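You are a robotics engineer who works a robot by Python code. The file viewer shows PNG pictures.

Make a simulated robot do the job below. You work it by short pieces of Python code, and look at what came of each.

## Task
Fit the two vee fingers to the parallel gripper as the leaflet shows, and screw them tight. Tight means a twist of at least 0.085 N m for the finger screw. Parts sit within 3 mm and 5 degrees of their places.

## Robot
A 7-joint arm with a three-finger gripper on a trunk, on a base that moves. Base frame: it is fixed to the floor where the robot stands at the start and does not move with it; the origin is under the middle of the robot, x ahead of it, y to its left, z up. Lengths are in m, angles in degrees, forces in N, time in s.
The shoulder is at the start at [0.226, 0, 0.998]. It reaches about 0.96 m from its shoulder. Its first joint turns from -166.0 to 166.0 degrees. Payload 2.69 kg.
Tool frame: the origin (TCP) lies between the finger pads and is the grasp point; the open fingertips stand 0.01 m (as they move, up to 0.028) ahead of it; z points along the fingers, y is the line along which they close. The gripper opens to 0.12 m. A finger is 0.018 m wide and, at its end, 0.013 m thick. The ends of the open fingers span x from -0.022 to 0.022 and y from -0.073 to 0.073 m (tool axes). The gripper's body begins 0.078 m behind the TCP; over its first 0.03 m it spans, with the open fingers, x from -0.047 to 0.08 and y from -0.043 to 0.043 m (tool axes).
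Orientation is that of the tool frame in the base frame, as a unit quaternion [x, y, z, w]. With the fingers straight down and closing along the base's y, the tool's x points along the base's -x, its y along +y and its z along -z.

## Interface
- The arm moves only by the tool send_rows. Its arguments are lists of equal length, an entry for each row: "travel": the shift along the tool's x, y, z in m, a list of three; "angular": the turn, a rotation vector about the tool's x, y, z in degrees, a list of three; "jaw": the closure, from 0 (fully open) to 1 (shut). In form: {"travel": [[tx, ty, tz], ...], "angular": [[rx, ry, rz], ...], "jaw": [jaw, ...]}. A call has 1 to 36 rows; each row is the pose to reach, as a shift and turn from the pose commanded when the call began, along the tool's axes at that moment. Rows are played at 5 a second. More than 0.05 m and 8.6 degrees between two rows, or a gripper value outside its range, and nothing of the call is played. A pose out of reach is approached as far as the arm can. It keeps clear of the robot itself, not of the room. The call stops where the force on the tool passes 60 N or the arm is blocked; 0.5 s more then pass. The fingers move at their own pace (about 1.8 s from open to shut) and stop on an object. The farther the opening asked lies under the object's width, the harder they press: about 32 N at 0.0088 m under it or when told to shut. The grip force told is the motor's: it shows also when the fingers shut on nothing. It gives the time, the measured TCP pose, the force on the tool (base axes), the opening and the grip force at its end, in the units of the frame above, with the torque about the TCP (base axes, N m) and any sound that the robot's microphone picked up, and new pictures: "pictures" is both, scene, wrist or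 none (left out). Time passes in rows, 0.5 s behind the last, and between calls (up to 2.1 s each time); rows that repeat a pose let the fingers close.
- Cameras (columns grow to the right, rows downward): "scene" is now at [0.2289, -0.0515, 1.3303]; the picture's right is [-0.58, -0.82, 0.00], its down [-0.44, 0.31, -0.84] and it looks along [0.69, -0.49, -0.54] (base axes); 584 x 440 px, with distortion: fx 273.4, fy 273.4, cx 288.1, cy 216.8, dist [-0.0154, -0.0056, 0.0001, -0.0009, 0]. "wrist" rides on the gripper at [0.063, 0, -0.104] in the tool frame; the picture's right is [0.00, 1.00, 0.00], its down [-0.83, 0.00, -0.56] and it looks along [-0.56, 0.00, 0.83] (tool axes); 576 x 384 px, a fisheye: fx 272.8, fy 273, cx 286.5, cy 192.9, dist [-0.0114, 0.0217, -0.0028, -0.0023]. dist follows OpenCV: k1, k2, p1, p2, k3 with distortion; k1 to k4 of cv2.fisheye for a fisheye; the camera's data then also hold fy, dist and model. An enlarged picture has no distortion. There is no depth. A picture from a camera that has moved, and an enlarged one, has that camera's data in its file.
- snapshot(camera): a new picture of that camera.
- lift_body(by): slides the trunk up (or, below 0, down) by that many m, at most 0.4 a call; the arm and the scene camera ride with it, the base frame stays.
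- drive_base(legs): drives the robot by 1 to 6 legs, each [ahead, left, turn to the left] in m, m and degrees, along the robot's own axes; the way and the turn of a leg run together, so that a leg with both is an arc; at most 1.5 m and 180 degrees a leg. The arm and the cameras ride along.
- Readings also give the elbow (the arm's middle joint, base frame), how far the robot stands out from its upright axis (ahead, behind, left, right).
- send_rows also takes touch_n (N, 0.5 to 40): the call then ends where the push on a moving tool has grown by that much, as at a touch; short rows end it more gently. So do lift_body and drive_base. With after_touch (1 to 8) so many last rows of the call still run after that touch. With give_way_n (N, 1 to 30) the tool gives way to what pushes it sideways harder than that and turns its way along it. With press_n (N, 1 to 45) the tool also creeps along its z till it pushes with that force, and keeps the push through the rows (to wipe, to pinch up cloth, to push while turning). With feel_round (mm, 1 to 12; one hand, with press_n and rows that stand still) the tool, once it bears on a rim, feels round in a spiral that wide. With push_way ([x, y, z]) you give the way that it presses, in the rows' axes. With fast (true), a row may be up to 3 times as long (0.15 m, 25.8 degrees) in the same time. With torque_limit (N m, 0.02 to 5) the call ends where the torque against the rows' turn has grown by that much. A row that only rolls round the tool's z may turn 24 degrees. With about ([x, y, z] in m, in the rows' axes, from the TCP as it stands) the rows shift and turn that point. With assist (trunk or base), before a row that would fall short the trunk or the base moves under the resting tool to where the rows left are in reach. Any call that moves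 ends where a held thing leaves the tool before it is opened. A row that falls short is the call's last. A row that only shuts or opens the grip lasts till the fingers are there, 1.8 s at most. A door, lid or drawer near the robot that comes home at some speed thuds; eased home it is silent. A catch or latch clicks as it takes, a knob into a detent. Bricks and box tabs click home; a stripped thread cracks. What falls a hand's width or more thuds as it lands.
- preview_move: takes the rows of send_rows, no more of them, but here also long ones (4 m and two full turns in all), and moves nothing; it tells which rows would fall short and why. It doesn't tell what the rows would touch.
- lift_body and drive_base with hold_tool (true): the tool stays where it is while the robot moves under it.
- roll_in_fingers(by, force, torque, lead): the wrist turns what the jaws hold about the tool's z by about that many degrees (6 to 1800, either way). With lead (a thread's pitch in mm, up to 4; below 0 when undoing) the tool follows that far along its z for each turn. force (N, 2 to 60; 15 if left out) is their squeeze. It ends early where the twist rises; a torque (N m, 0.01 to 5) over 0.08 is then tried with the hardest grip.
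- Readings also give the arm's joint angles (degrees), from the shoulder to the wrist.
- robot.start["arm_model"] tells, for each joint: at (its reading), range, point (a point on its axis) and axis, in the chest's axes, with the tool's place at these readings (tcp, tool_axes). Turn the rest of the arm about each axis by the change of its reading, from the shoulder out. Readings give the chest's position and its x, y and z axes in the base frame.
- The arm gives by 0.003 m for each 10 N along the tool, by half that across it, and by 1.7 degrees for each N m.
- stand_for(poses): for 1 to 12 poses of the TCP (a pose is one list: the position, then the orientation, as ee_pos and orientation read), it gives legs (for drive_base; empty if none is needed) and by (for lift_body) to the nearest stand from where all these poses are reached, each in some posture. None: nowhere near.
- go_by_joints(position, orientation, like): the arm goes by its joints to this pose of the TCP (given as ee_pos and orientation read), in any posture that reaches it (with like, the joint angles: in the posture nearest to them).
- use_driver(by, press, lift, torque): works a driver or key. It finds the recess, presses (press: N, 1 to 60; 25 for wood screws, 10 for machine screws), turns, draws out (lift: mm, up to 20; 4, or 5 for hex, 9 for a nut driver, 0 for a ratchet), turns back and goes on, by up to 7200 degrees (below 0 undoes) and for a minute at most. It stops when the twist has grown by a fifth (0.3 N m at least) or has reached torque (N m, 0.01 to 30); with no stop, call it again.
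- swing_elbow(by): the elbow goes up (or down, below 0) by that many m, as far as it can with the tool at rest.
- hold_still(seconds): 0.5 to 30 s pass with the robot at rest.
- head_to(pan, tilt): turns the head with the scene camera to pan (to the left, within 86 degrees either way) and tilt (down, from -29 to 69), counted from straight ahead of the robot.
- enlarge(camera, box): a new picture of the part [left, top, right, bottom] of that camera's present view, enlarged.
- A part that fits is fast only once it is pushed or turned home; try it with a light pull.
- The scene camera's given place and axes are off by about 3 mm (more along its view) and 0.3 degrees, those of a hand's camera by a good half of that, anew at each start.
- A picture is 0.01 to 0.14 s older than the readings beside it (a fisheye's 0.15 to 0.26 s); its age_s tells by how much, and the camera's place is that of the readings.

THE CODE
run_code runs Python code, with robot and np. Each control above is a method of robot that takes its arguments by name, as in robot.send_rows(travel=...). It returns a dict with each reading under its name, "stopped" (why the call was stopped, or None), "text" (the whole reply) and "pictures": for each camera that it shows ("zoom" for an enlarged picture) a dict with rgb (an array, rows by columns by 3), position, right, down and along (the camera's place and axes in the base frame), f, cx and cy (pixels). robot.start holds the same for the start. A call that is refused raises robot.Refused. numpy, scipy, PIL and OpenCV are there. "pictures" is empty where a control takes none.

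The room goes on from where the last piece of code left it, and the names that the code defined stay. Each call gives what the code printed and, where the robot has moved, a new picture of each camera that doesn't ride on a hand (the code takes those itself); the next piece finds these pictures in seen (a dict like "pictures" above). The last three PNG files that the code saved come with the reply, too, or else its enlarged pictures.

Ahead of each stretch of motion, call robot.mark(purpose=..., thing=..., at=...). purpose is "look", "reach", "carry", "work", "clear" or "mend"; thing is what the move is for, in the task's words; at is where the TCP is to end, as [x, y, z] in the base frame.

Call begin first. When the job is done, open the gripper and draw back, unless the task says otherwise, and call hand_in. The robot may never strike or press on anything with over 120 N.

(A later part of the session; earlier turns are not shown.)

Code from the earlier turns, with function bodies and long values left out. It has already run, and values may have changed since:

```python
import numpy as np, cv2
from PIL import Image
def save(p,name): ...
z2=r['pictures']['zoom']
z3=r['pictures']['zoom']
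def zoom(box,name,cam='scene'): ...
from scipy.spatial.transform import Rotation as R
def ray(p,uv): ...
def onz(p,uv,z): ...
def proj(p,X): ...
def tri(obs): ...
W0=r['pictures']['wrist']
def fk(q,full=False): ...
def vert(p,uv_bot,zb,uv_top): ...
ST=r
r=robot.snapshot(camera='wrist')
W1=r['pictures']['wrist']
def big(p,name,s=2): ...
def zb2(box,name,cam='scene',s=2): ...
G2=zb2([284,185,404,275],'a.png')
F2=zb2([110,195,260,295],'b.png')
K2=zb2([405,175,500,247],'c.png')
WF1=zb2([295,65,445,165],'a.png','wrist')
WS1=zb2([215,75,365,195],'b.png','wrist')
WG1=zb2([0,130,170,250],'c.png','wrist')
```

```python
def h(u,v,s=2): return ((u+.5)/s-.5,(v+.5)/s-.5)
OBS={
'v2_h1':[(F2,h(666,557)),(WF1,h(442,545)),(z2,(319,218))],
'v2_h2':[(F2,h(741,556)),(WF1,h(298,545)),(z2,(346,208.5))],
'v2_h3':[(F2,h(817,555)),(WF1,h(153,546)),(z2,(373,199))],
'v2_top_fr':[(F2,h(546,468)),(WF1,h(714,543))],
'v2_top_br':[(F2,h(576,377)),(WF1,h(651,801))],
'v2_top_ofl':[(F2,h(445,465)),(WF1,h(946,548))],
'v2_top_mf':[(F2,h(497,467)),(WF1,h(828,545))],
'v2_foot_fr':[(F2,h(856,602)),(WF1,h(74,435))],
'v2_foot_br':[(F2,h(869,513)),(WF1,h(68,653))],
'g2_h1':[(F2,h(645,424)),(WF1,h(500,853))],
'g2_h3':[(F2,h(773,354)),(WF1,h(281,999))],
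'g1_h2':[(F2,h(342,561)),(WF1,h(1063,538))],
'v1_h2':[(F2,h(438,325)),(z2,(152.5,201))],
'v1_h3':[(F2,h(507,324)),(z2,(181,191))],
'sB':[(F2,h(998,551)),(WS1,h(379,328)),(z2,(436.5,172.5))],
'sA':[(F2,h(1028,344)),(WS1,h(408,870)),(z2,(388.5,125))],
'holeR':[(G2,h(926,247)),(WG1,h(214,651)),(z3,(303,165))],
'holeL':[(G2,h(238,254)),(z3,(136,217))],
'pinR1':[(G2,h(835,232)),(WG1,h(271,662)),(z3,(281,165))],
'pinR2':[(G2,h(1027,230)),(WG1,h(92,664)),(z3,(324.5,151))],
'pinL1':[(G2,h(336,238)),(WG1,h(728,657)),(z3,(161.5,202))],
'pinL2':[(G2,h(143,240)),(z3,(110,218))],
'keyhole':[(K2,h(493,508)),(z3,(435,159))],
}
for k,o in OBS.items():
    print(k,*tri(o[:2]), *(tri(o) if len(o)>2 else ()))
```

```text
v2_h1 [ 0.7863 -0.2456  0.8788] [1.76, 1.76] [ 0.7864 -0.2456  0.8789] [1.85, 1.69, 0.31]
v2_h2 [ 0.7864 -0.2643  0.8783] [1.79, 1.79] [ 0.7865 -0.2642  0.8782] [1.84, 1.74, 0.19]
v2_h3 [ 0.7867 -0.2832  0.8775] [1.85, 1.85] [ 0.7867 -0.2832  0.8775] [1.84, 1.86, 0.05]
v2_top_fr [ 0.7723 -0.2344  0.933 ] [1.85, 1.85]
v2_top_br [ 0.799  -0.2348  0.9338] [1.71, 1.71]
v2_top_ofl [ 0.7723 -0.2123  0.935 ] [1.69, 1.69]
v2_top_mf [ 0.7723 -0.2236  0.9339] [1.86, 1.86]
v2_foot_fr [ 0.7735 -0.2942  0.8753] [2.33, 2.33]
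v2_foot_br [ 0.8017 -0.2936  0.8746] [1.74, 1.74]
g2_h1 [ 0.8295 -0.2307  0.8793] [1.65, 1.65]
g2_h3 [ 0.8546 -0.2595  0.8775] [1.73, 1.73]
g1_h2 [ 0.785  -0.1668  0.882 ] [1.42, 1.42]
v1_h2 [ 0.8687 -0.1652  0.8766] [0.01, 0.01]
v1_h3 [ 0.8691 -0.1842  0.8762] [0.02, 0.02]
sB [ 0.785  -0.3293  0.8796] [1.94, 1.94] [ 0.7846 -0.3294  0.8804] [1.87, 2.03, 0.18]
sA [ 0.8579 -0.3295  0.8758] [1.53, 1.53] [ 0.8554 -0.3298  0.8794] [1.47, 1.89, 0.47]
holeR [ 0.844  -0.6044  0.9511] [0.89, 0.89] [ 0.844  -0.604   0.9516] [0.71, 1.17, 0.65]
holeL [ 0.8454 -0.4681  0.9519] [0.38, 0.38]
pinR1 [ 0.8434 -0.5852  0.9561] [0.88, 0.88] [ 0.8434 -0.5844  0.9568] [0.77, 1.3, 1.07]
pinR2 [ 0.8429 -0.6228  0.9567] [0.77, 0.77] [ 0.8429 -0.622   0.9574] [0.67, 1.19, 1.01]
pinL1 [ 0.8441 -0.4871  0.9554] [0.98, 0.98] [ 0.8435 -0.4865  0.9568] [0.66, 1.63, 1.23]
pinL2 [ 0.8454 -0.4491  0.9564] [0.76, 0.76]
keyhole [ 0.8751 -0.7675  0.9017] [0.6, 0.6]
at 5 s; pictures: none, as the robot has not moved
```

```python
from scipy.optimize import least_squares
def iswrist(p): return p.get('_w',False)
for p in (W0,W1,WF1,WS1,WG1): p['_w']=True
def corr(p,e,extra=None):
    M=np.stack([p['right'],p['down'],p['along']],1)
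    U,_,Vt=np.linalg.svd(M);M=U@Vt
    q=dict(p);q['position']=np.array(p['position'])+M@e[:3]
    M=M@R.from_rotvec(e[3:6]).as_matrix()
    if extra is not None:
        q['position']=q['position']+extra[:3];M=R.from_rotvec(extra[3:]).as_matrix()@M
    q['right'],q['down'],q['along']=M.T
    return q
def vkey(p): return tuple(np.round(np.r_[p['position'],p['along'],p['right']],4))
CAL={'s':np.zeros(6),'w':np.zeros(6)}
def C(p): return corr(p,CAL['w' if iswrist(p) else 's'])
def BA(OBS,cons=lambda P:[],sv=(0.0004,0.0008),verbose=True):
    names=list(OBS);views=sorted({vkey(p) for o in OBS.values() for p,_ in o});vi={v:i for i,v in enumerate(views)}
    X0=[]
    for n in names:
        X0.append(tri([(C(p),uv) for p,uv in OBS[n]])[0] if len({vkey(p) for p,_ in OBS[n]})>1 else onz(*OBS[n][0],0.9))
    # normalised rays in camera axes
    rows=[]
    for j,n in enumerate(names):
        for p,uv in OBS[n]:
            M=np.stack([p['right'],p['down'],p['along']],1);U,_,Vt=np.linalg.svd(M);M2=U@Vt
            o,d=ray(p,uv);dc=np.linalg.solve(M,d);dc/=np.linalg.norm(dc)
            rows.append((j,vi[vkey(p)],iswrist(p),o,M2,dc,max(0.5/p['f'],0.0005)))
    J=np.array([r[0] for r in rows]);V=np.array([r[1] for r in rows]);Wm=np.array([r[2] for r in rows]);O=np.array([r[3] for r in rows]);Ms=np.array([r[4] for r in rows]);D=np.array([r[5] for r in rows]);Sg=np.array([r[6] for r in rows])
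    nv=len(views)
    def res(x,parts=False):
        es,ew=x[:6],x[6:12];ev=x[12:12+6*nv].reshape(nv,6);X=x[12+6*nv:].reshape(-1,3)
        E=np.where(Wm[:,None],ew,es)
        pos=O+np.einsum('nij,nj->ni',Ms,E[:,:3])+ev[V,:3]
        d=R.from_rotvec(ev[V,3:]).apply(np.einsum('nij,nj->ni',Ms,R.from_rotvec(E[:,3:]).apply(D)))
        v=X[J]-pos;L=np.linalg.norm(v,axis=1,keepdims=True)
        r=np.cross(v/L,d)
        if parts: return np.linalg.norm(r,axis=1)*L[:,0]
        P=dict(zip(names,X))
        return np.r_[(r/Sg[:,None]).ravel(),es/np.array([.002,.002,.004,.005,.005,.005]),ew/np.array([.0012,.0012,.002,.003,.003,.003]),(ev/np.array([sv[0]]*3+[sv[1]]*3)).ravel(),np.array(cons(P),float)]
    x0=np.r_[CAL['s'],CAL['w'],np.zeros(6*nv),np.ravel(X0)]
    s=least_squares(res,x0,x_scale=0.001,loss='soft_l1',f_scale=2)
    x=s.x;cov=np.linalg.inv(s.jac.T@s.jac);sd=np.sqrt(np.diag(cov))
    CAL['s'],CAL['w']=x[:6],x[6:12]
    CAL['v']={v:x[12+6*i:18+6*i] for v,i in vi.items()}
    P=dict(zip(names,x[12+6*nv:].reshape(-1,3)));e=res(x,True)
    if verbose:
        print('cost',s.cost,'scene',x[:3]*1e3,np.degrees(x[3:6]),'wrist',x[6:9]*1e3,np.degrees(x[9:12]),'sd',sd[6:9]*1e3,np.degrees(sd[9:12]))
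        for j,n in enumerate(names): print(n,P[n],'sd',np.round(sd[12+6*nv+3*j:15+6*nv+3*j]*1e3,1),'res',np.round(e[J==j]*1e3,2))
    return P
def cons(P):
    c=[]
    def same(ns,s=0.0002):
        ns=[n for n in ns if n in P];m=np.mean([P[n][2] for n in ns]);c.extend([(P[n][2]-m)/s for n in ns])
    same(['v2_h1','v2_h2','v2_h3','g2_h1','g2_h2','g2_h3','g1_h1','g1_h2','g1_h3','v1_h1','v1_h2','v1_h3'])
    same(['v2_top_fr','v2_top_br','v2_top_mf','v2_top_ofl','v1_top_fr','v1_top_br','v1_top_mf','v1_top_ofl'],0.0004)
    same(['sA','sB']);same(['holeL','holeR']);same(['pinR1','pinR2','pinL1','pinL2'],0.0003)
    return c
OBS.pop('v2_foot_fr');OBS.pop('v2_foot_br')
OBS['g1_h2'].append((z2,(194.5,268.5)))
OBS['v1_h1']=[(F2,h(370,326))]
OBS['v1_top_fr']=[(F2,h(235,226))];OBS['v1_top_br']=[(F2,h(274,152))];OBS['v1_top_ofl']=[(F2,h(147,224))]
P=BA(OBS,cons)
```

```text
cost 14.777155235425756 scene [-2.8407 -0.3249 -1.7905] [-0.1155  0.1946  0.0333] wrist [-1.2566  0.2859  1.0323] [-0.0405 -0.0338 -0.0941] sd [1.1752 1.0167 1.6298] [0.1564 0.1196 0.1402]
v2_h1 [ 0.7874 -0.2451  0.8764] sd [1.1 1.2 1.7] res [0.22 0.02 0.7 ]
v2_h2 [ 0.7872 -0.2639  0.8763] sd [1.1 1.2 1.7] res [0.12 0.06 0.33]
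v2_h3 [ 0.7871 -0.283   0.8763] sd [1.1 1.2 1.7] res [0.05 0.04 0.42]
v2_top_fr [ 0.7739 -0.2329  0.9297] sd [1.1 1.2 1.8] res [0.2  0.03]
v2_top_br [ 0.8013 -0.2331  0.9298] sd [1.1 1.2 1.8] res [0.05 0.01]
v2_top_ofl [ 0.7746 -0.2096  0.93  ] sd [1.1 1.2 1.8] res [0.21 0.04]
v2_top_mf [ 0.7742 -0.2215  0.9298] sd [1.1 1.2 1.8] res [0.28 0.05]
g2_h1 [ 0.8311 -0.2298  0.8763] sd [1.1 1.2 1.7] res [0.23 0.06]
g2_h3 [ 0.8551 -0.2594  0.8763] sd [1.2 1.2 1.7] res [0.1  0.02]
g1_h2 [ 0.7874 -0.1636  0.8763] sd [1.2 1.2 1.7] res [0.12 0.04 0.2 ]
v1_h2 [ 0.8676 -0.1641  0.8764] sd [1.3 1.2 1.7] res [0.2  0.24]
v1_h3 [ 0.8677 -0.1831  0.8763] sd [1.2 1.2 1.7] res [0.12 0.17]
sB [ 0.7849 -0.3293  0.879 ] sd [1.2 1.3 1.7] res [0.45 0.05 0.13]
sA [ 0.8555 -0.3297  0.8789] sd [1.2 1.3 1.7] res [0.12 0.06 0.55]
holeR [ 0.8439 -0.604   0.9513] sd [1.5 2.3 1.8] res [0.09 0.11 0.53]
holeL [ 0.8444 -0.4672  0.9513] sd [1.4 1.7 1.8] res [0.09 0.29]
pinR1 [ 0.8433 -0.5845  0.9564] sd [1.5 2.2 1.7] res [0.1  0.07 0.3 ]
pinR2 [ 0.8431 -0.6226  0.9565] sd [1.6 2.3 1.8] res [0.04 0.15 0.09]
pinL1 [ 0.8431 -0.486   0.9566] sd [1.3 1.7 1.7] res [0.07 0.25 0.53]
pinL2 [ 0.8436 -0.448   0.9565] sd [1.4 1.6 1.7] res [0.21 0.52]
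keyhole [ 0.8747 -0.7689  0.9   ] sd [2.6 3.8 2.8] res [0.07 0.18]
v1_h1 [ 0.8678 -0.145   0.8763] sd [1.3 1.3 1.7] res [0.]
v1_top_fr [ 0.8541 -0.133   0.9298] sd [1.4 1.4 1.8] res [0.]
v1_top_br [ 0.8819 -0.1332  0.9298] sd [1.4 1.4 1.8] res [0.]
v1_top_ofl [ 0.8552 -0.1101  0.9298] sd [1.4 1.5 1.8] res [0.]
at 5 s; pictures: none, as the robot has not moved
```

```python
from scipy.interpolate import CubicSpline, PchipInterpolator
def Ryaw(a):
    a=np.radians(a);x=np.array([np.cos(a),np.sin(a),0]);z=np.array([0,0,-1.]);return np.stack([x,np.cross(z,x),z],1)
def pose(r): return np.array(r['ee_pos'],float),R.from_quat(r['orientation']).as_matrix()
def yawof(M): return np.degrees(np.arctan2(M[1,0],M[0,0]))
CMD={'p':pose(ST)[0],'R':pose(ST)[1],'yaw':yawof(pose(ST)[1])%360,'jaw':0.0}
def torows(ps,Rs,js):
    p0,R0=CMD['p'],CMD['R']
    tr=[(R0.T@(p-p0)).tolist() for p in ps]
    an=[];prev=np.zeros(3)
    for M in Rs:
        v=R.from_matrix(R0.T@M).as_rotvec();n=np.linalg.norm(v)
        if n>1e-6:
            alt=v*(1-2*np.pi/n)
            if np.linalg.norm(alt-prev)<np.linalg.norm(v-prev): v=alt
        prev=v;an.append(np.degrees(v).tolist())
    return dict(travel=tr,angular=an,jaw=[float(np.clip(j,0,1)) for j in js])
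def path(wps,vmax=0.035,wmax=7.8,nmin=3,tilt=None):
    # wps: list of (pos, yaw, jaw); smooth path from the commanded pose, eased at both ends
    K=np.array([np.r_[CMD['p'],CMD['yaw'],CMD['jaw']]]+[np.r_[p,y,j] for p,y,j in wps])
    d=np.maximum(np.linalg.norm(np.diff(K[:,:3],axis=0),axis=1)/vmax,np.abs(np.diff(K[:,3]))/wmax)+1e-6
    s=np.r_[0,np.cumsum(d)];f=PchipInterpolator(s,K)
    ss=np.linspace(0,s[-1],600);Q=f(ss)
    dd=np.maximum(np.linalg.norm(np.diff(Q[:,:3],axis=0),axis=1)/vmax,np.abs(np.diff(Q[:,3]))/wmax)+1e-9
    u=np.r_[0,np.cumsum(dd)];n=max(nmin,int(np.ceil(u[-1]+2.0)))
    w=np.minimum(1,np.minimum(np.arange(1,n+1),np.arange(n,0,-1))/3.0);t=np.cumsum(w)/w.sum()
    Q=f(np.interp(t*u[-1],u,ss))
    T0=R.from_matrix(CMD['R']@Ryaw(CMD['yaw']).T).as_rotvec();T1=np.zeros(3) if tilt is None else np.array(tilt)
    Rs=[R.from_rotvec(T0*(1-ti)+T1*ti).as_matrix()@Ryaw(q[3]) for q,ti in zip(Q,t)]
    return Q,Rs
LOG=[]
def show(r):
    p,M=pose(r)
    print('t',r['time_s'],'pos',p,'yaw %.2f'%yawof(M),'z-axis',M[:,2],'F',r['ft_force'],'M',r['moment'],'open',r['opening'],'grip',r['grip_force'],'q',r['joint angles'],'stopped',r['stopped'])
    ex=[l for l in r['text'].split('\n') if l.split(':')[0] not in ('time_s','ee_pos','orientation','ft_force','moment','opening','grip_force','joint angles','elbow','trunk travel left (down, up)','robot x, y, heading','stands out','chest position','chest axes','head pan, tilt')]
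    if ex: print('\n'.join(ex))
def resync(r):
    p,M=pose(r);y=yawof(M);y+=360*round((CMD['yaw']-y)/360);CMD.update(p=p,R=M,yaw=y)
def go(wps,vmax=0.035,wmax=7.8,nmin=3,tilt=None,preview=False,**kw):
    global ST
    Q,Rs=path(wps,vmax,wmax,nmin,tilt)
    rows=torows(Q[:,:3],Rs,Q[:,4])
    if preview:
        print(len(Q),'rows');print(robot.preview_move(**rows)['text']);return Q
    r=robot.send_rows(**rows,**kw);ST=r;LOG.append(r)
    CMD.update(p=Q[-1,:3].copy(),R=Rs[-1],yaw=Q[-1,3],jaw=Q[-1,4])
    if r['stopped']: resync(r)
    show(r);print('cmd',CMD['p'],'err mm',(pose(r)[0]-CMD['p'])*1e3)
    return r
def prev(wps):
    rows=torows([np.array(p) for p,_,_ in wps],[Ryaw(y) for _,y,_ in wps],[j for _,_,j in wps]);print(robot.preview_move(**rows)['text'])
print(CMD)
prev([([0.7875,-0.227,0.985],270,.5),([0.7875,-0.227,0.925],270,.5),([0.7875,-0.227,1.03],270,.5),([0.78,-0.36,1.04],360,.5),([0.8436,-0.504,1.04],450,.5),([0.8436,-0.504,1.008],450,.5)])
print('yaw v2',np.degrees(np.arctan2(*(P['v2_h3']-P['v2_h1'])[[1,0]])),'yaw jaws',np.degrees(np.arctan2(*(P['pinR2']-P['pinL2'])[[1,0]])))
```

```text
{'p': array([ 0.7933, -0.3095,  0.9996]), 'R': array([[-0.9999,  0.014 ,  0.002 ],
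       [ 0.014 ,  0.9999, -0.    ],
       [-0.002 ,  0.    , -1.    ]]), 'yaw': np.float64(179.1978713860035), 'jaw': 0.0}
every row is in reach
yaw v2 -90.40961770296296 yaw jaws -90.17016400957247
at 5 s; pictures: scene
```

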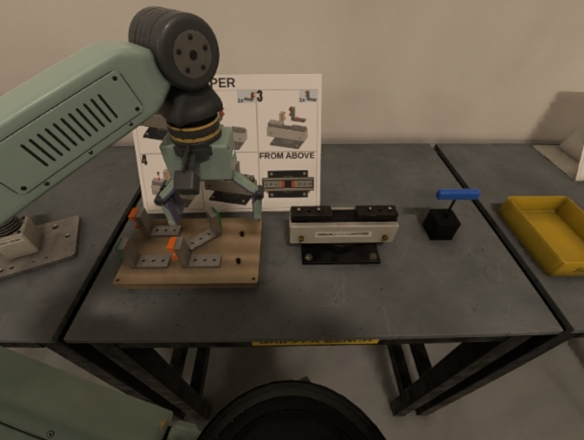

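```python
robot.mark(purpose='reach',thing='first vee finger',at=[0.7875,-0.227,0.925])
r=go([([0.7875,-0.227,0.972],270,0.55)])
def wsnap(name=None):
    p=robot.snapshot(camera='wrist')['pictures']['wrist'];p['_w']=True;p['_st']=ST
    if name: big(p,name)
    return p
def wz(box,name,s=2):
    z=zb2(box,name,'wrist',s);z['_w']=True;z['_st']=ST;return z
W2=wsnap('a.png')
WF2=wz([206,20,366,260],'b.png')
```

```text
t 8.7 pos [ 0.7868 -0.2271  0.9721] yaw -90.00 z-axis [-0.0042 -0.0014 -1.    ] F [0.0, 0.0, 0.0] M [0.0, 0.02, 0.01] open 0.0589 grip 1.1 q [-96.0, 111.9, 68.8, 116.2, 60.7, 98.0, 62.6] stopped None
joints allow a turn about the tool's z of: [110.0, 0.0]
cmd [ 0.7875 -0.227   0.972 ] err mm [-0.7 -0.1  0.1]
at 9 s; pictures: scene, a.png, b.png
```

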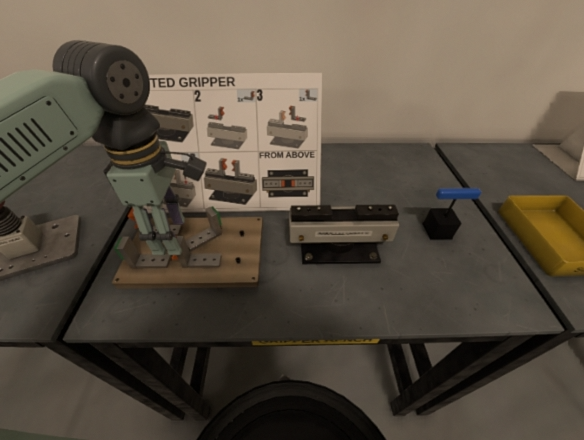

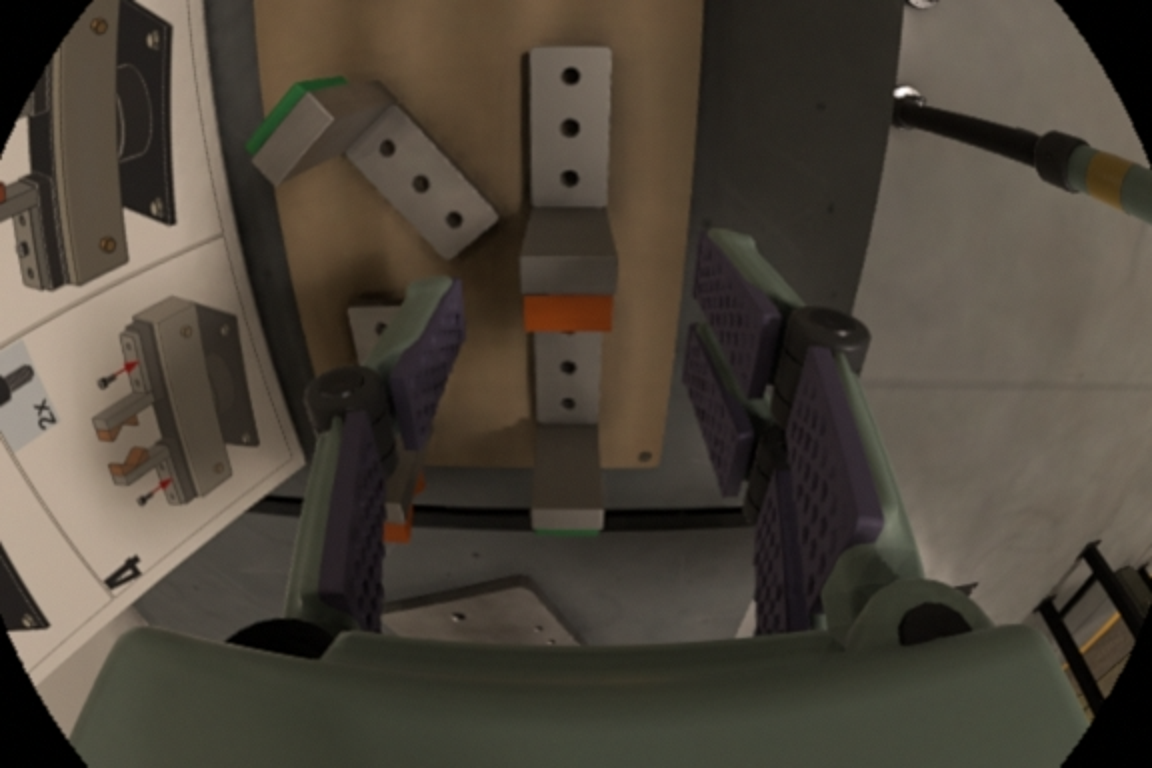

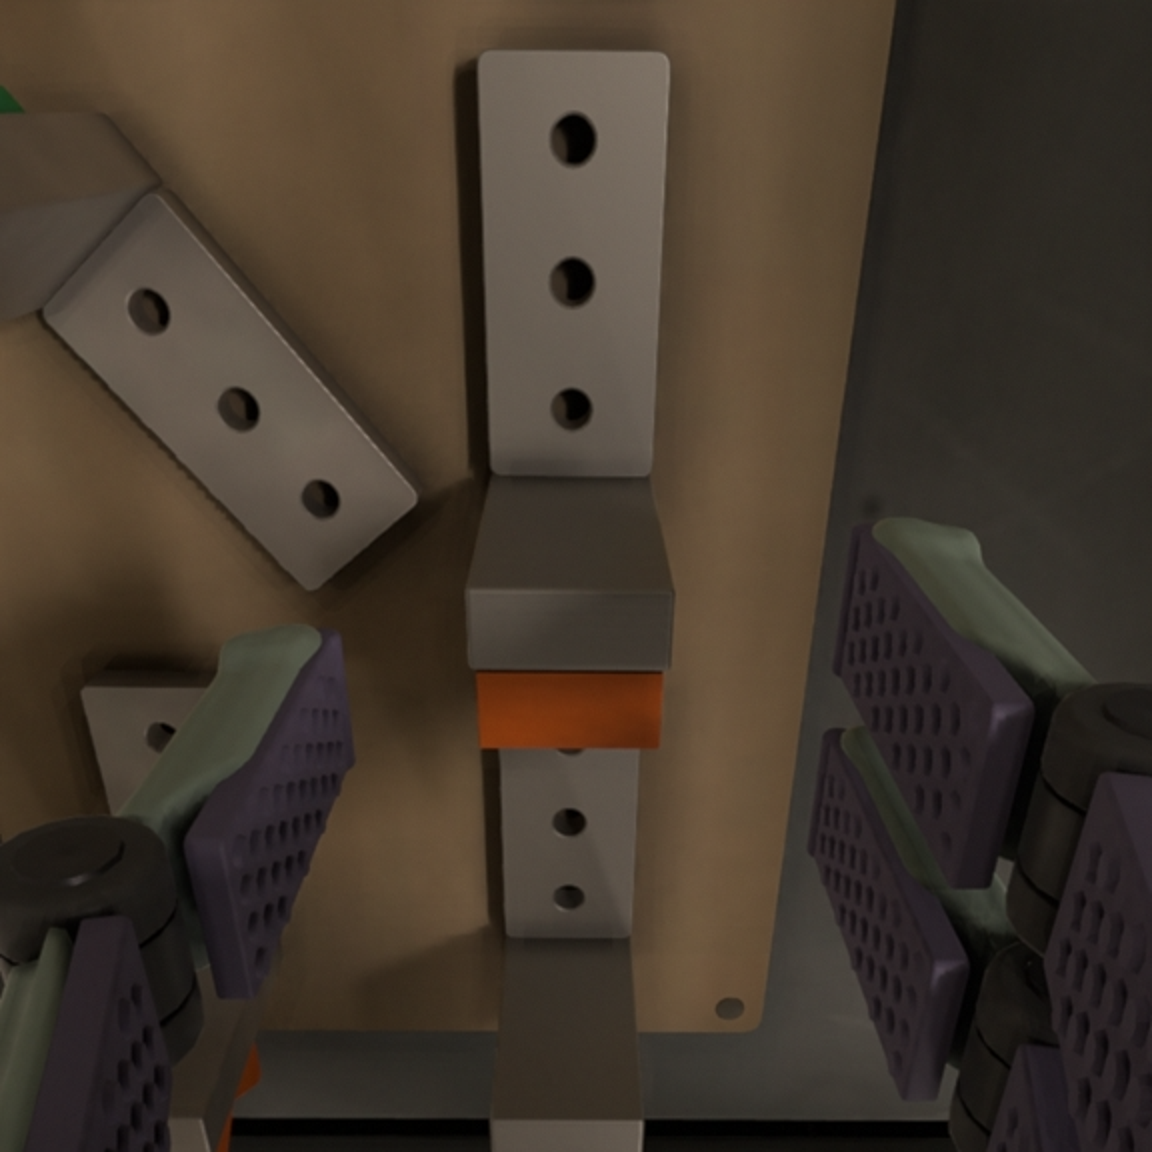

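```python
def add(p,d,s=2):
    for k,uv in d.items(): OBS.setdefault(k,[]).append((p,h(*uv,s=s)))
add(WF2,{'v2_h3':(573.5,139),'v2_h2':(572,281),'v2_h1':(571.5,408.5),'g2_h3':(148,311),'g2_h1':(320.5,498.5),'g1_h2':(568.5,821.5),'v2_top_fr':(672,592),'v2_top_br':(469,590),'v2_top_ofl':(658,747),'v2_top_mf':(669,668)})
P=BA(OBS,cons)
```

```text
cost 21.216532371222527 scene [-3.2302 -1.1733 -0.0104] [-0.1413  0.1146  0.1293] wrist [-0.6556  0.3821  1.4755] [-0.1612  0.0447 -0.025 ] sd [0.5063 0.8344 1.313 ] [0.0953 0.1066 0.1291]
v2_h1 [ 0.788  -0.2443  0.8775] sd [0.4 0.4 1.5] res [0.16 0.05 0.67 0.07]
v2_h2 [ 0.7879 -0.2632  0.8774] sd [0.4 0.4 1.5] res [0.16 0.05 0.37 0.15]
v2_h3 [ 0.7878 -0.2822  0.8773] sd [0.4 0.4 1.5] res [0.07 0.02 0.51 0.06]
v2_top_fr [ 0.7744 -0.2325  0.931 ] sd [0.4 0.5 1.5] res [0.24 0.   0.05]
v2_top_br [ 0.8016 -0.2327  0.9312] sd [0.5 0.5 1.5] res [0.09 0.05 0.07]
v2_top_ofl [ 0.7752 -0.2092  0.9312] sd [0.4 0.5 1.5] res [0.23 0.09 0.1 ]
v2_top_mf [ 0.7745 -0.2215  0.9315] sd [0.4 0.5 1.5] res [0.19 0.21 0.21]
g2_h1 [ 0.8318 -0.2291  0.8774] sd [0.5 0.5 1.6] res [0.19 0.07 0.04]
g2_h3 [ 0.8557 -0.2586  0.8774] sd [0.6 0.5 1.6] res [0.07 0.01 0.01]
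g1_h2 [ 0.7882 -0.163   0.8773] sd [0.5 0.6 1.5] res [0.14 0.13 0.2  0.18]
v1_h2 [ 0.8683 -0.1636  0.8774] sd [0.8 0.7 1.5] res [0.2  0.25]
v1_h3 [ 0.8683 -0.1825  0.8774] sd [0.7 0.6 1.5] res [0.11 0.15]
sB [ 0.7856 -0.3282  0.8799] sd [0.5 0.5 1.6] res [0.5  0.05 0.15]
sA [ 0.856  -0.3287  0.8798] sd [0.7 0.6 1.6] res [0.13 0.07 0.53]
holeR [ 0.8441 -0.6021  0.9516] sd [1.2 1.6 1.7] res [0.09 0.13 0.53]
holeL [ 0.8449 -0.4659  0.9517] sd [1.1 1.  1.7] res [0.1  0.34]
pinR1 [ 0.8435 -0.5826  0.9568] sd [1.2 1.5 1.7] res [0.11 0.1  0.31]
pinR2 [ 0.8433 -0.6205  0.9569] sd [1.2 1.7 1.7] res [0.05 0.11 0.1 ]
pinL1 [ 0.8434 -0.4846  0.957 ] sd [0.9 1.1 1.6] res [0.1  0.27 0.56]
pinL2 [ 0.8442 -0.4468  0.9569] sd [1.  0.9 1.6] res [0.2  0.53]
keyhole [ 0.8746 -0.7661  0.9004] sd [2.4 3.2 2.7] res [0.09 0.22]
v1_h1 [ 0.8685 -0.1445  0.8774] sd [0.8 0.8 1.6] res [0.]
v1_top_fr [ 0.8544 -0.1329  0.9312] sd [1.  0.9 1.6] res [0.]
v1_top_br [ 0.882  -0.1332  0.9312] sd [1.1 0.9 1.6] res [0.]
v1_top_ofl [ 0.8555 -0.1102  0.9312] sd [1.  1.  1.6] res [0.]
at 9 s; pictures: none, as the robot has not moved
```

```python
def tray(p,uv):
    o,d=ray(C(p),uv);t,M=pose(p['_st']);return M.T@(o-t),M.T@d
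def ton(p,uv,ax,val):
    o,d=tray(p,uv);return o+d*(val-o[ax])/d[ax]
for n,uv,x in [('+y tip near',(856,528),.022),('+y base near',(1000,705),.022),('+y tip far edge',(835,668),.004),('+y base far edge',(955,886),.004),('+y2 tip near',(824,735),-.004),('+y2 tip far',(809,853),-.022),('-y tip near',(340,635),.009),('-y tip far',(354,762),-.009),('-y base near',(222,845),.009),('knuckle cap -y',(70,855),.011)]:
    print(n,ton(WF2,h(*uv),0,x))
```

```text
+y tip near [0.022  0.0291 0.0154]
+y base near [ 0.022   0.0313 -0.0271]
+y tip far edge [0.004  0.0301 0.0195]
+y base far edge [ 0.004   0.0319 -0.0253]
+y2 tip near [-0.004   0.0294  0.0177]
+y2 tip far [-0.022  0.03   0.019]
-y tip near [ 0.009  -0.0276  0.0166]
-y tip far [-0.009  -0.0283  0.0193]
-y base near [ 0.009  -0.0295 -0.0272]
knuckle cap -y [ 0.011  -0.0397 -0.0317]
at 9 s; pictures: none, as the robot has not moved
```

```python
r=go([([0.7885,-0.227,0.919],270,0.6)],vmax=0.02)
def jaw(j,n=1,**kw):
    global ST
    r=robot.send_rows(travel=[[0,0,0]]*n,angular=[[0,0,0]]*n,jaw=[j]*n,**kw);CMD['jaw']=j;ST=r;LOG.append(r);show(r);return r
r=jaw(1.0)
W3=wsnap('a.png')
WF3=wz([216,0,356,200],'b.png')
```

```text
t 10.1 pos [ 0.7881 -0.2286  0.9216] yaw -89.84 z-axis [-0.0042 -0.0014 -1.    ] F [0.0, -0.2, -0.1] M [0.0, 0.02, -0.02] open 0.0487 grip 0.0 q [-95.8, 108.4, 74.2, 120.6, 66.0, 93.7, 60.9] stopped None
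joints allow a turn about the tool's z of: [110.0, -20.0]
cmd [ 0.7885 -0.227   0.919 ] err mm [-0.4 -1.6  2.6]
t 11.1 pos [ 0.7882 -0.2286  0.9216] yaw -89.84 z-axis [-0.0042 -0.0014 -1.    ] F [0.7, 1.2, -0.3] M [0.05, 0.02, 0.01] open 0.0281 grip 31.5 q [-95.8, 108.4, 74.2, 120.5, 66.0, 93.7, 60.9] stopped None
mean force: [-0.44, 0.11, 0.13]
joints allow a turn about the tool's z of: [110.0, -20.0]
at 11 s; pictures: scene, a.png, b.png
```

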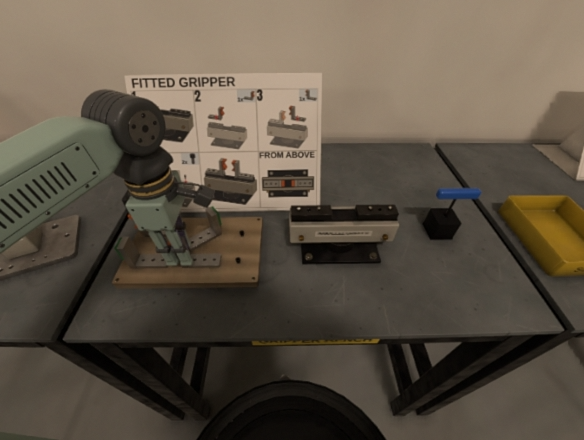

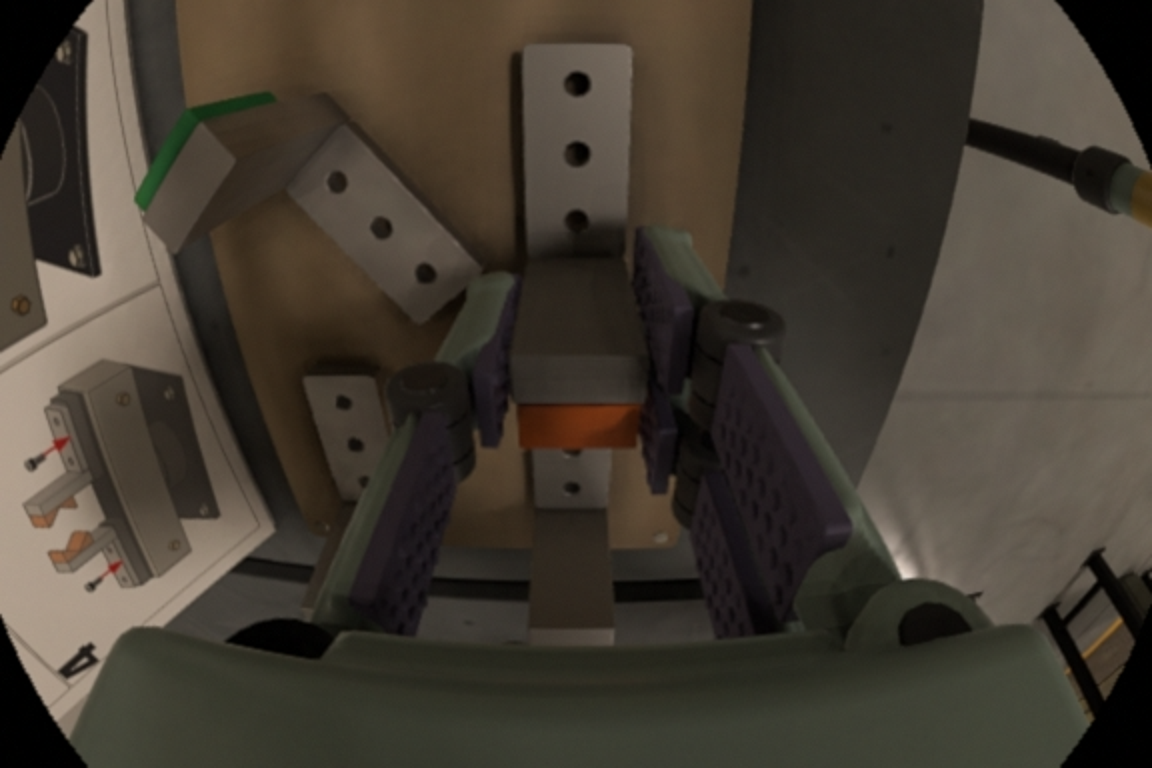

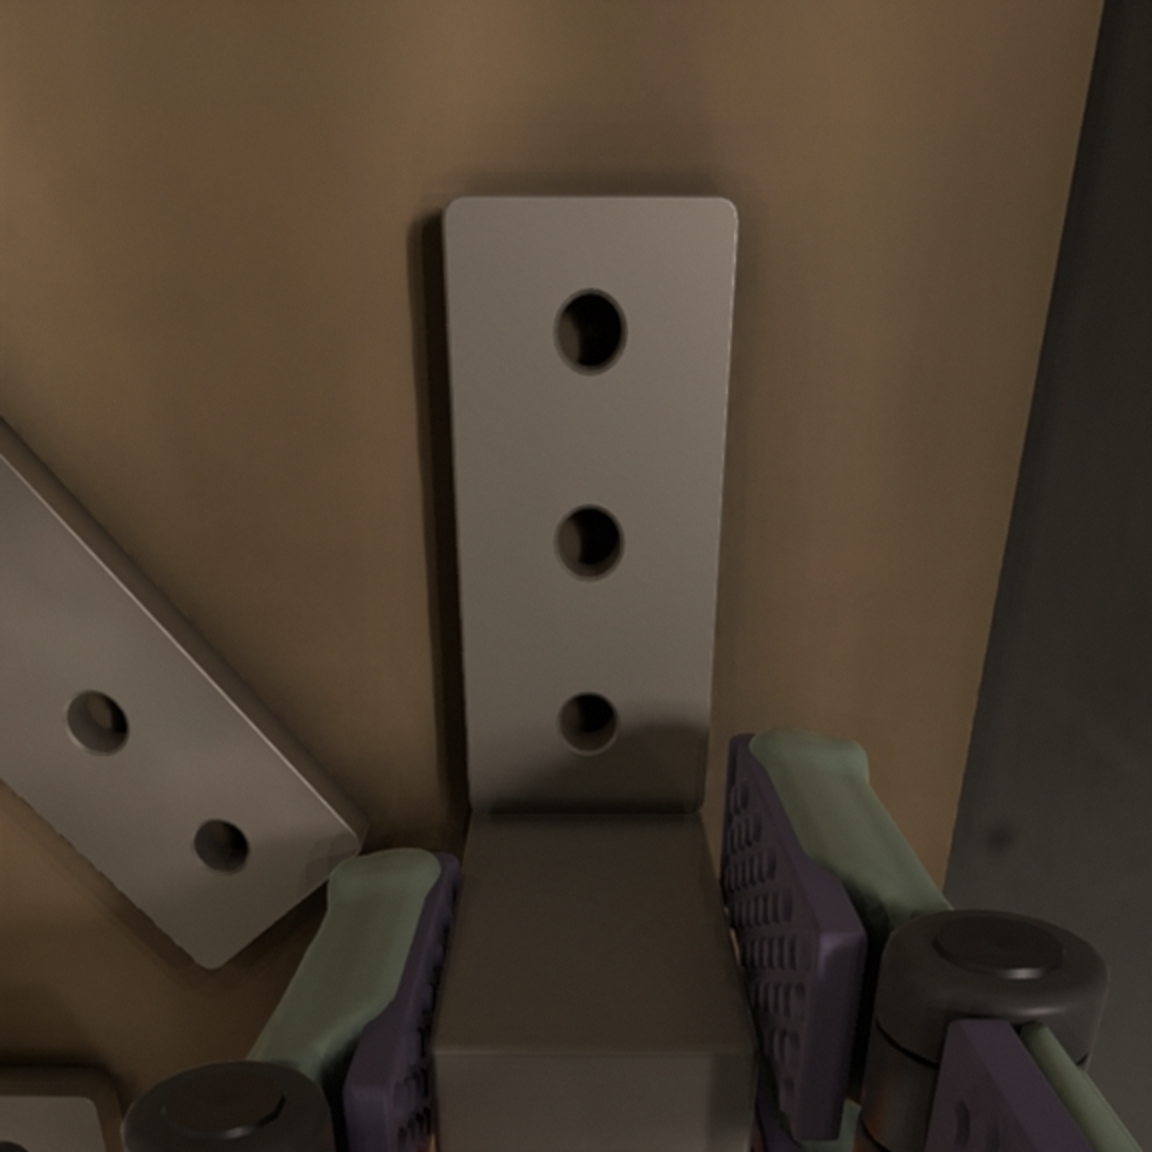

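```python
add(WF3,{'g2_h1':(221,846)})
OBS['g2_h2']=[(F2,h(710,389)),(WF1,h(388,927.5)),(WF2,h(238.5,409.5)),(WF3,h(98,722))]
P=BA(OBS,cons,verbose=False);print(CAL['w']*1e3,P['g2_h1'],P['g2_h2'])
zf=P['v2_h2'][2]
t,M=pose(ST)
HT=[]
for uv in [(588,723),(589.5,542),(590.5,331.5)]:
    X=onz(C(WF3),h(*uv),zf);HT.append(M.T@(X-t));print(X,HT[-1])
HT=np.array(HT)
for uv in [(437,1053),(754,1055)]:
    X=onz(C(WF3),h(*uv),P['v2_top_fr'][2]);print(X,M.T@(X-t))
wps=[([0.7885,-0.227,0.98],275,1),([0.785,-0.26,1.025],310,1),([0.80,-0.38,1.04],390,1),([0.844,-0.503,1.03],450,1)]
Q=go(wps,preview=True);print(Q)
```

```text
[-1.1387  0.5472  1.6472 -2.2655  0.6807 -0.6688] [ 0.832  -0.2295  0.8768] [ 0.8439 -0.2443  0.8768]
[ 0.7871 -0.2454  0.8768] [0.0168 0.0009 0.0448]
[ 0.7872 -0.2647  0.8768] [0.036  0.0009 0.0448]
[ 0.7873 -0.2838  0.8768] [0.0552 0.0008 0.0449]
[ 0.8005 -0.2333  0.9305] [ 0.0047 -0.0122 -0.0089]
[ 0.7734 -0.2332  0.9305] [ 0.0046  0.0149 -0.0088]
27 rows
every row is in reach
[[  0.7885  -0.227    0.9303 270.4641   1.    ]
 [  0.7885  -0.227    0.9529 271.8087   1.    ]
 [  0.7884  -0.2273   0.9855 276.4919   1.    ]
 [  0.7876  -0.2326   1.0019 284.0362   1.    ]
 [  0.7866  -0.2399   1.0118 291.58     1.    ]
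 [  0.7857  -0.2479   1.0188 299.1239   1.    ]
 [  0.7851  -0.2563   1.0236 306.6679   1.    ]
 [  0.7851  -0.2648   1.0265 314.2115   1.    ]
 [  0.7854  -0.2741   1.029  321.7553   1.    ]
 [  0.7861  -0.2839   1.0312 329.2991   1.    ]
 [  0.7871  -0.2943   1.0332 336.8429   1.    ]
 [  0.7883  -0.3053   1.035  344.3867   1.    ]
 [  0.7898  -0.3168   1.0365 351.9305   1.    ]
 [  0.7915  -0.3286   1.0377 359.4743   1.    ]
 [  0.7934  -0.3409   1.0387 367.0181   1.    ]
 [  0.7954  -0.3535   1.0394 374.562    1.    ]
 [  0.7976  -0.3663   1.0398 382.1058   1.    ]
 [  0.7999  -0.3794   1.04   389.6496   1.    ]
 [  0.8027  -0.3929   1.0398 397.1934   1.    ]
 [  0.8066  -0.407    1.0394 404.7372   1.    ]
 [  0.8114  -0.4218   1.0385 412.281    1.    ]
 [  0.8169  -0.4371   1.0374 419.8248   1.    ]
 [  0.8231  -0.4529   1.036  427.3686   1.    ]
 [  0.8297  -0.4692   1.0343 434.9124   1.    ]
 [  0.8368  -0.4859   1.0323 442.4562   1.    ]
 [  0.8416  -0.4973   1.0308 447.4854   1.    ]
 [  0.844   -0.503    1.03   450.       1.    ]]
at 11 s; pictures: scene
```

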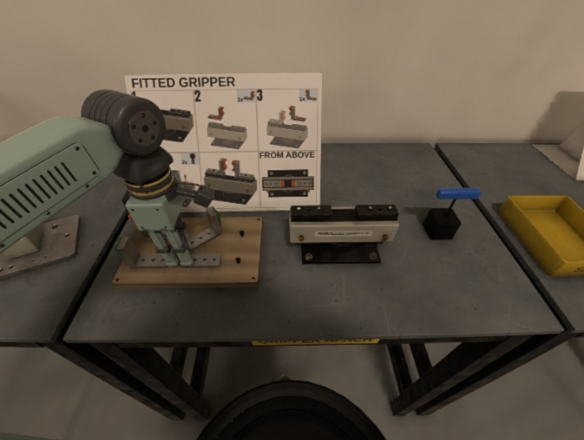

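```python
robot.mark(purpose='carry',thing='first vee finger to the left jaw',at=[0.844,-0.502,1.004])
wps=[([0.7885,-0.227,0.98],275,1),([0.785,-0.26,1.025],310,1),([0.795,-0.38,1.04],390,1),([0.821,-0.502,1.028],450,1)]
r=go(wps)
W4=wsnap('a.png')
WF4=wz([230,10,390,170],'b.png')
G4=zb2([284,170,404,260],'c.png')
```

```text
t 17.0 pos [ 0.819  -0.503   1.0277] yaw 89.84 z-axis [-0.0042 -0.0014 -1.    ] F [-0.3, -0.8, -1.2] M [0.01, -0.02, -0.02] open 0.0281 grip 31.6 q [-55.8, 119.0, 64.6, 112.5, 53.0, 99.4, -157.1] stopped None
joints allow a turn about the tool's z of: [340.0, -10.0]
cmd [ 0.821 -0.502  1.028] err mm [-2.  -1.  -0.3]
at 17 s; pictures: scene, a.png, b.png, c.png
```

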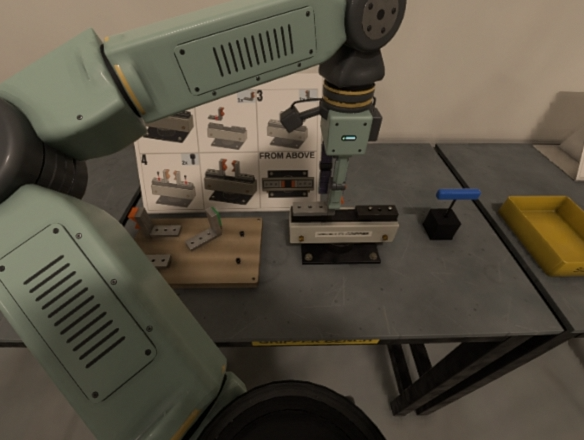

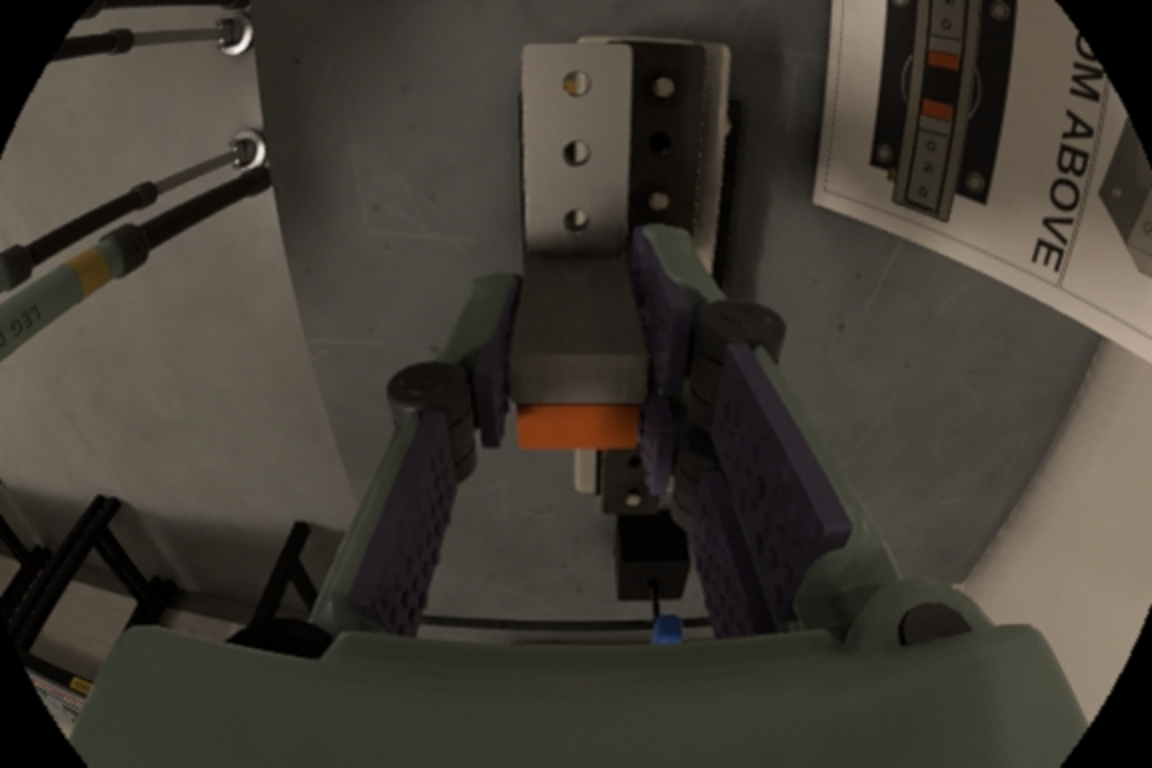

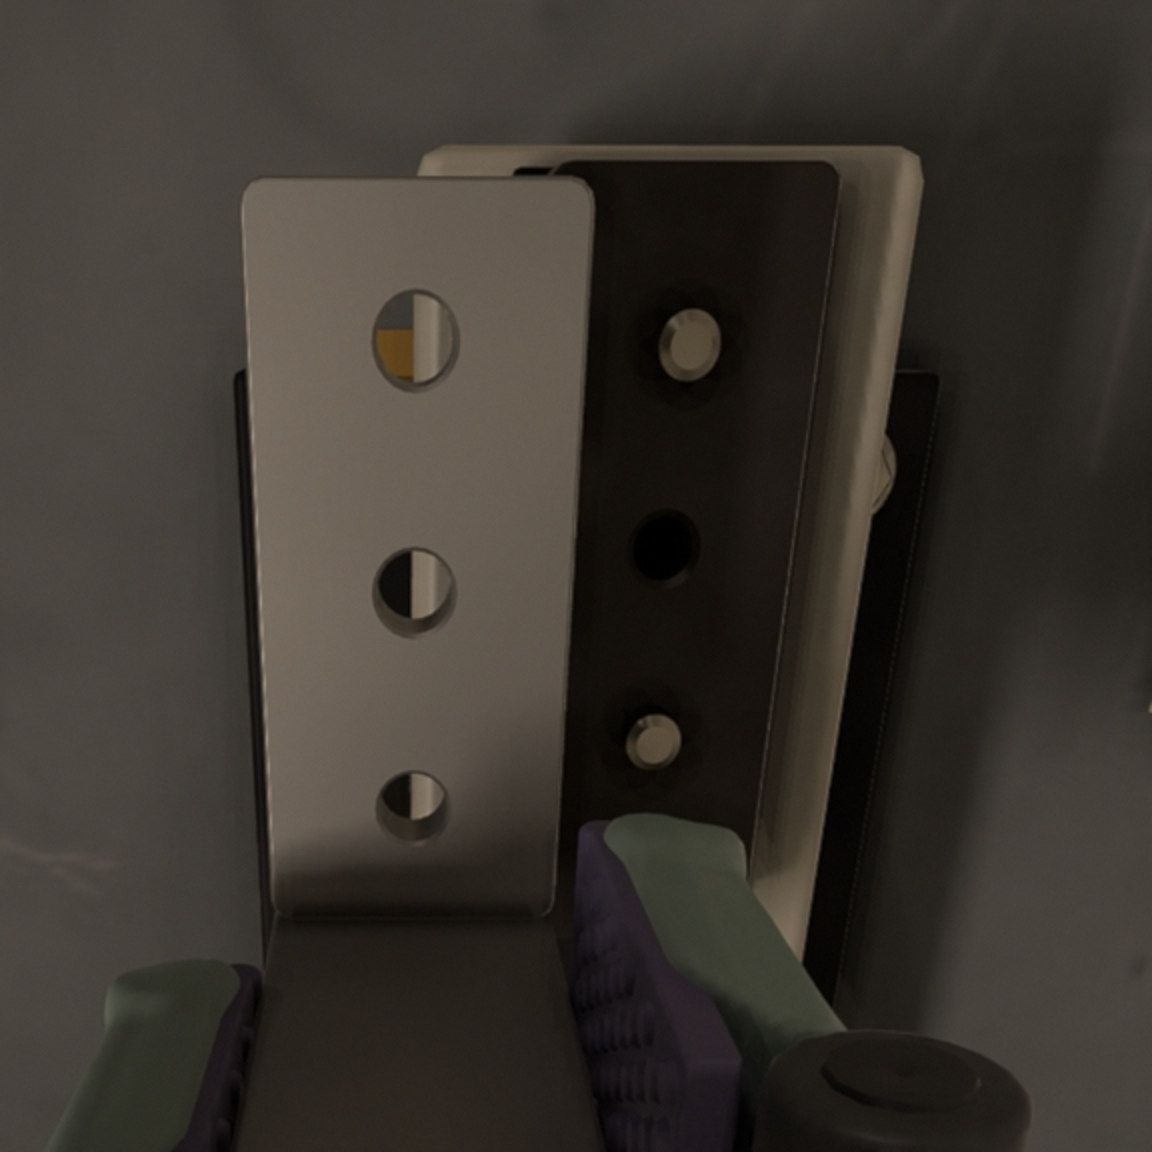

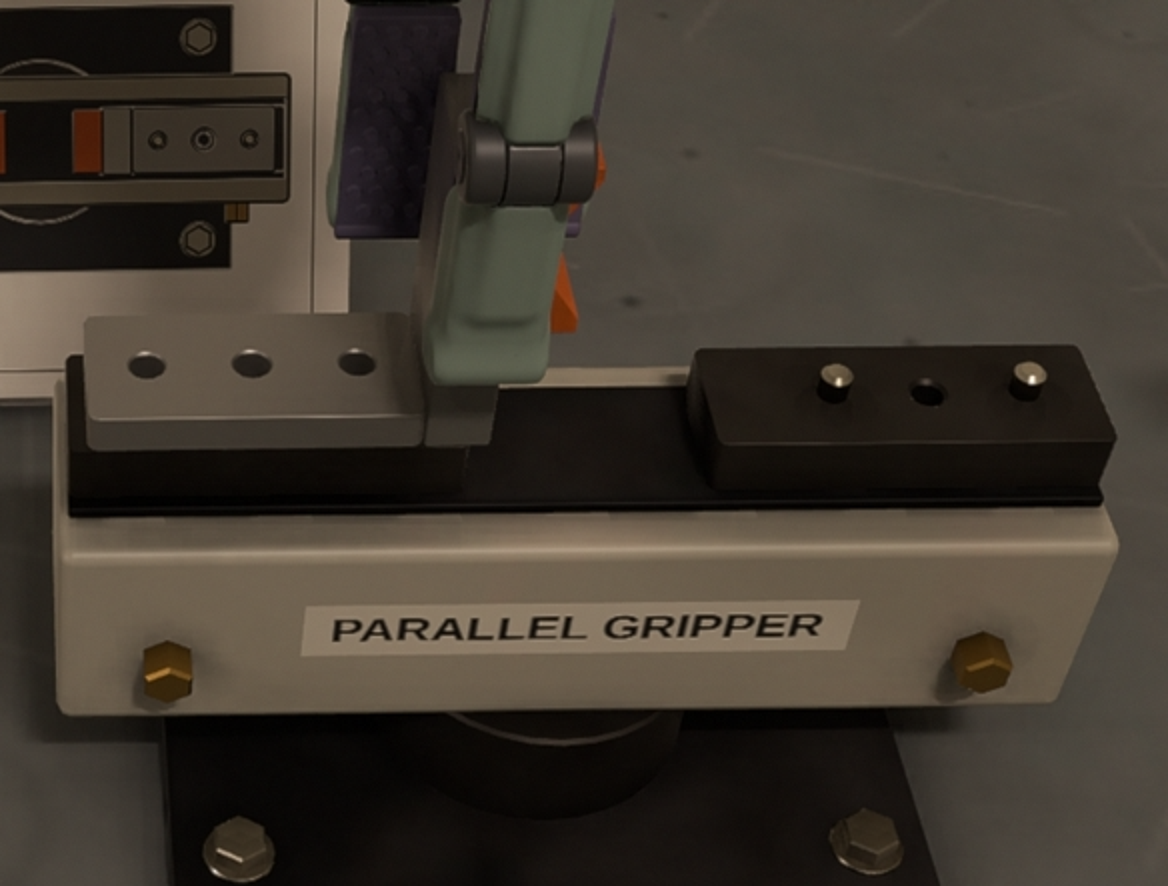

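```python
WP4=wz([272,25,352,120],'a.png')
WR4=wz([285,215,365,325],'b.png')
print(WP4['f'],WR4['f'])
```

```text
1279.3 1245.2
at 17 s; pictures: a.png, b.png
```

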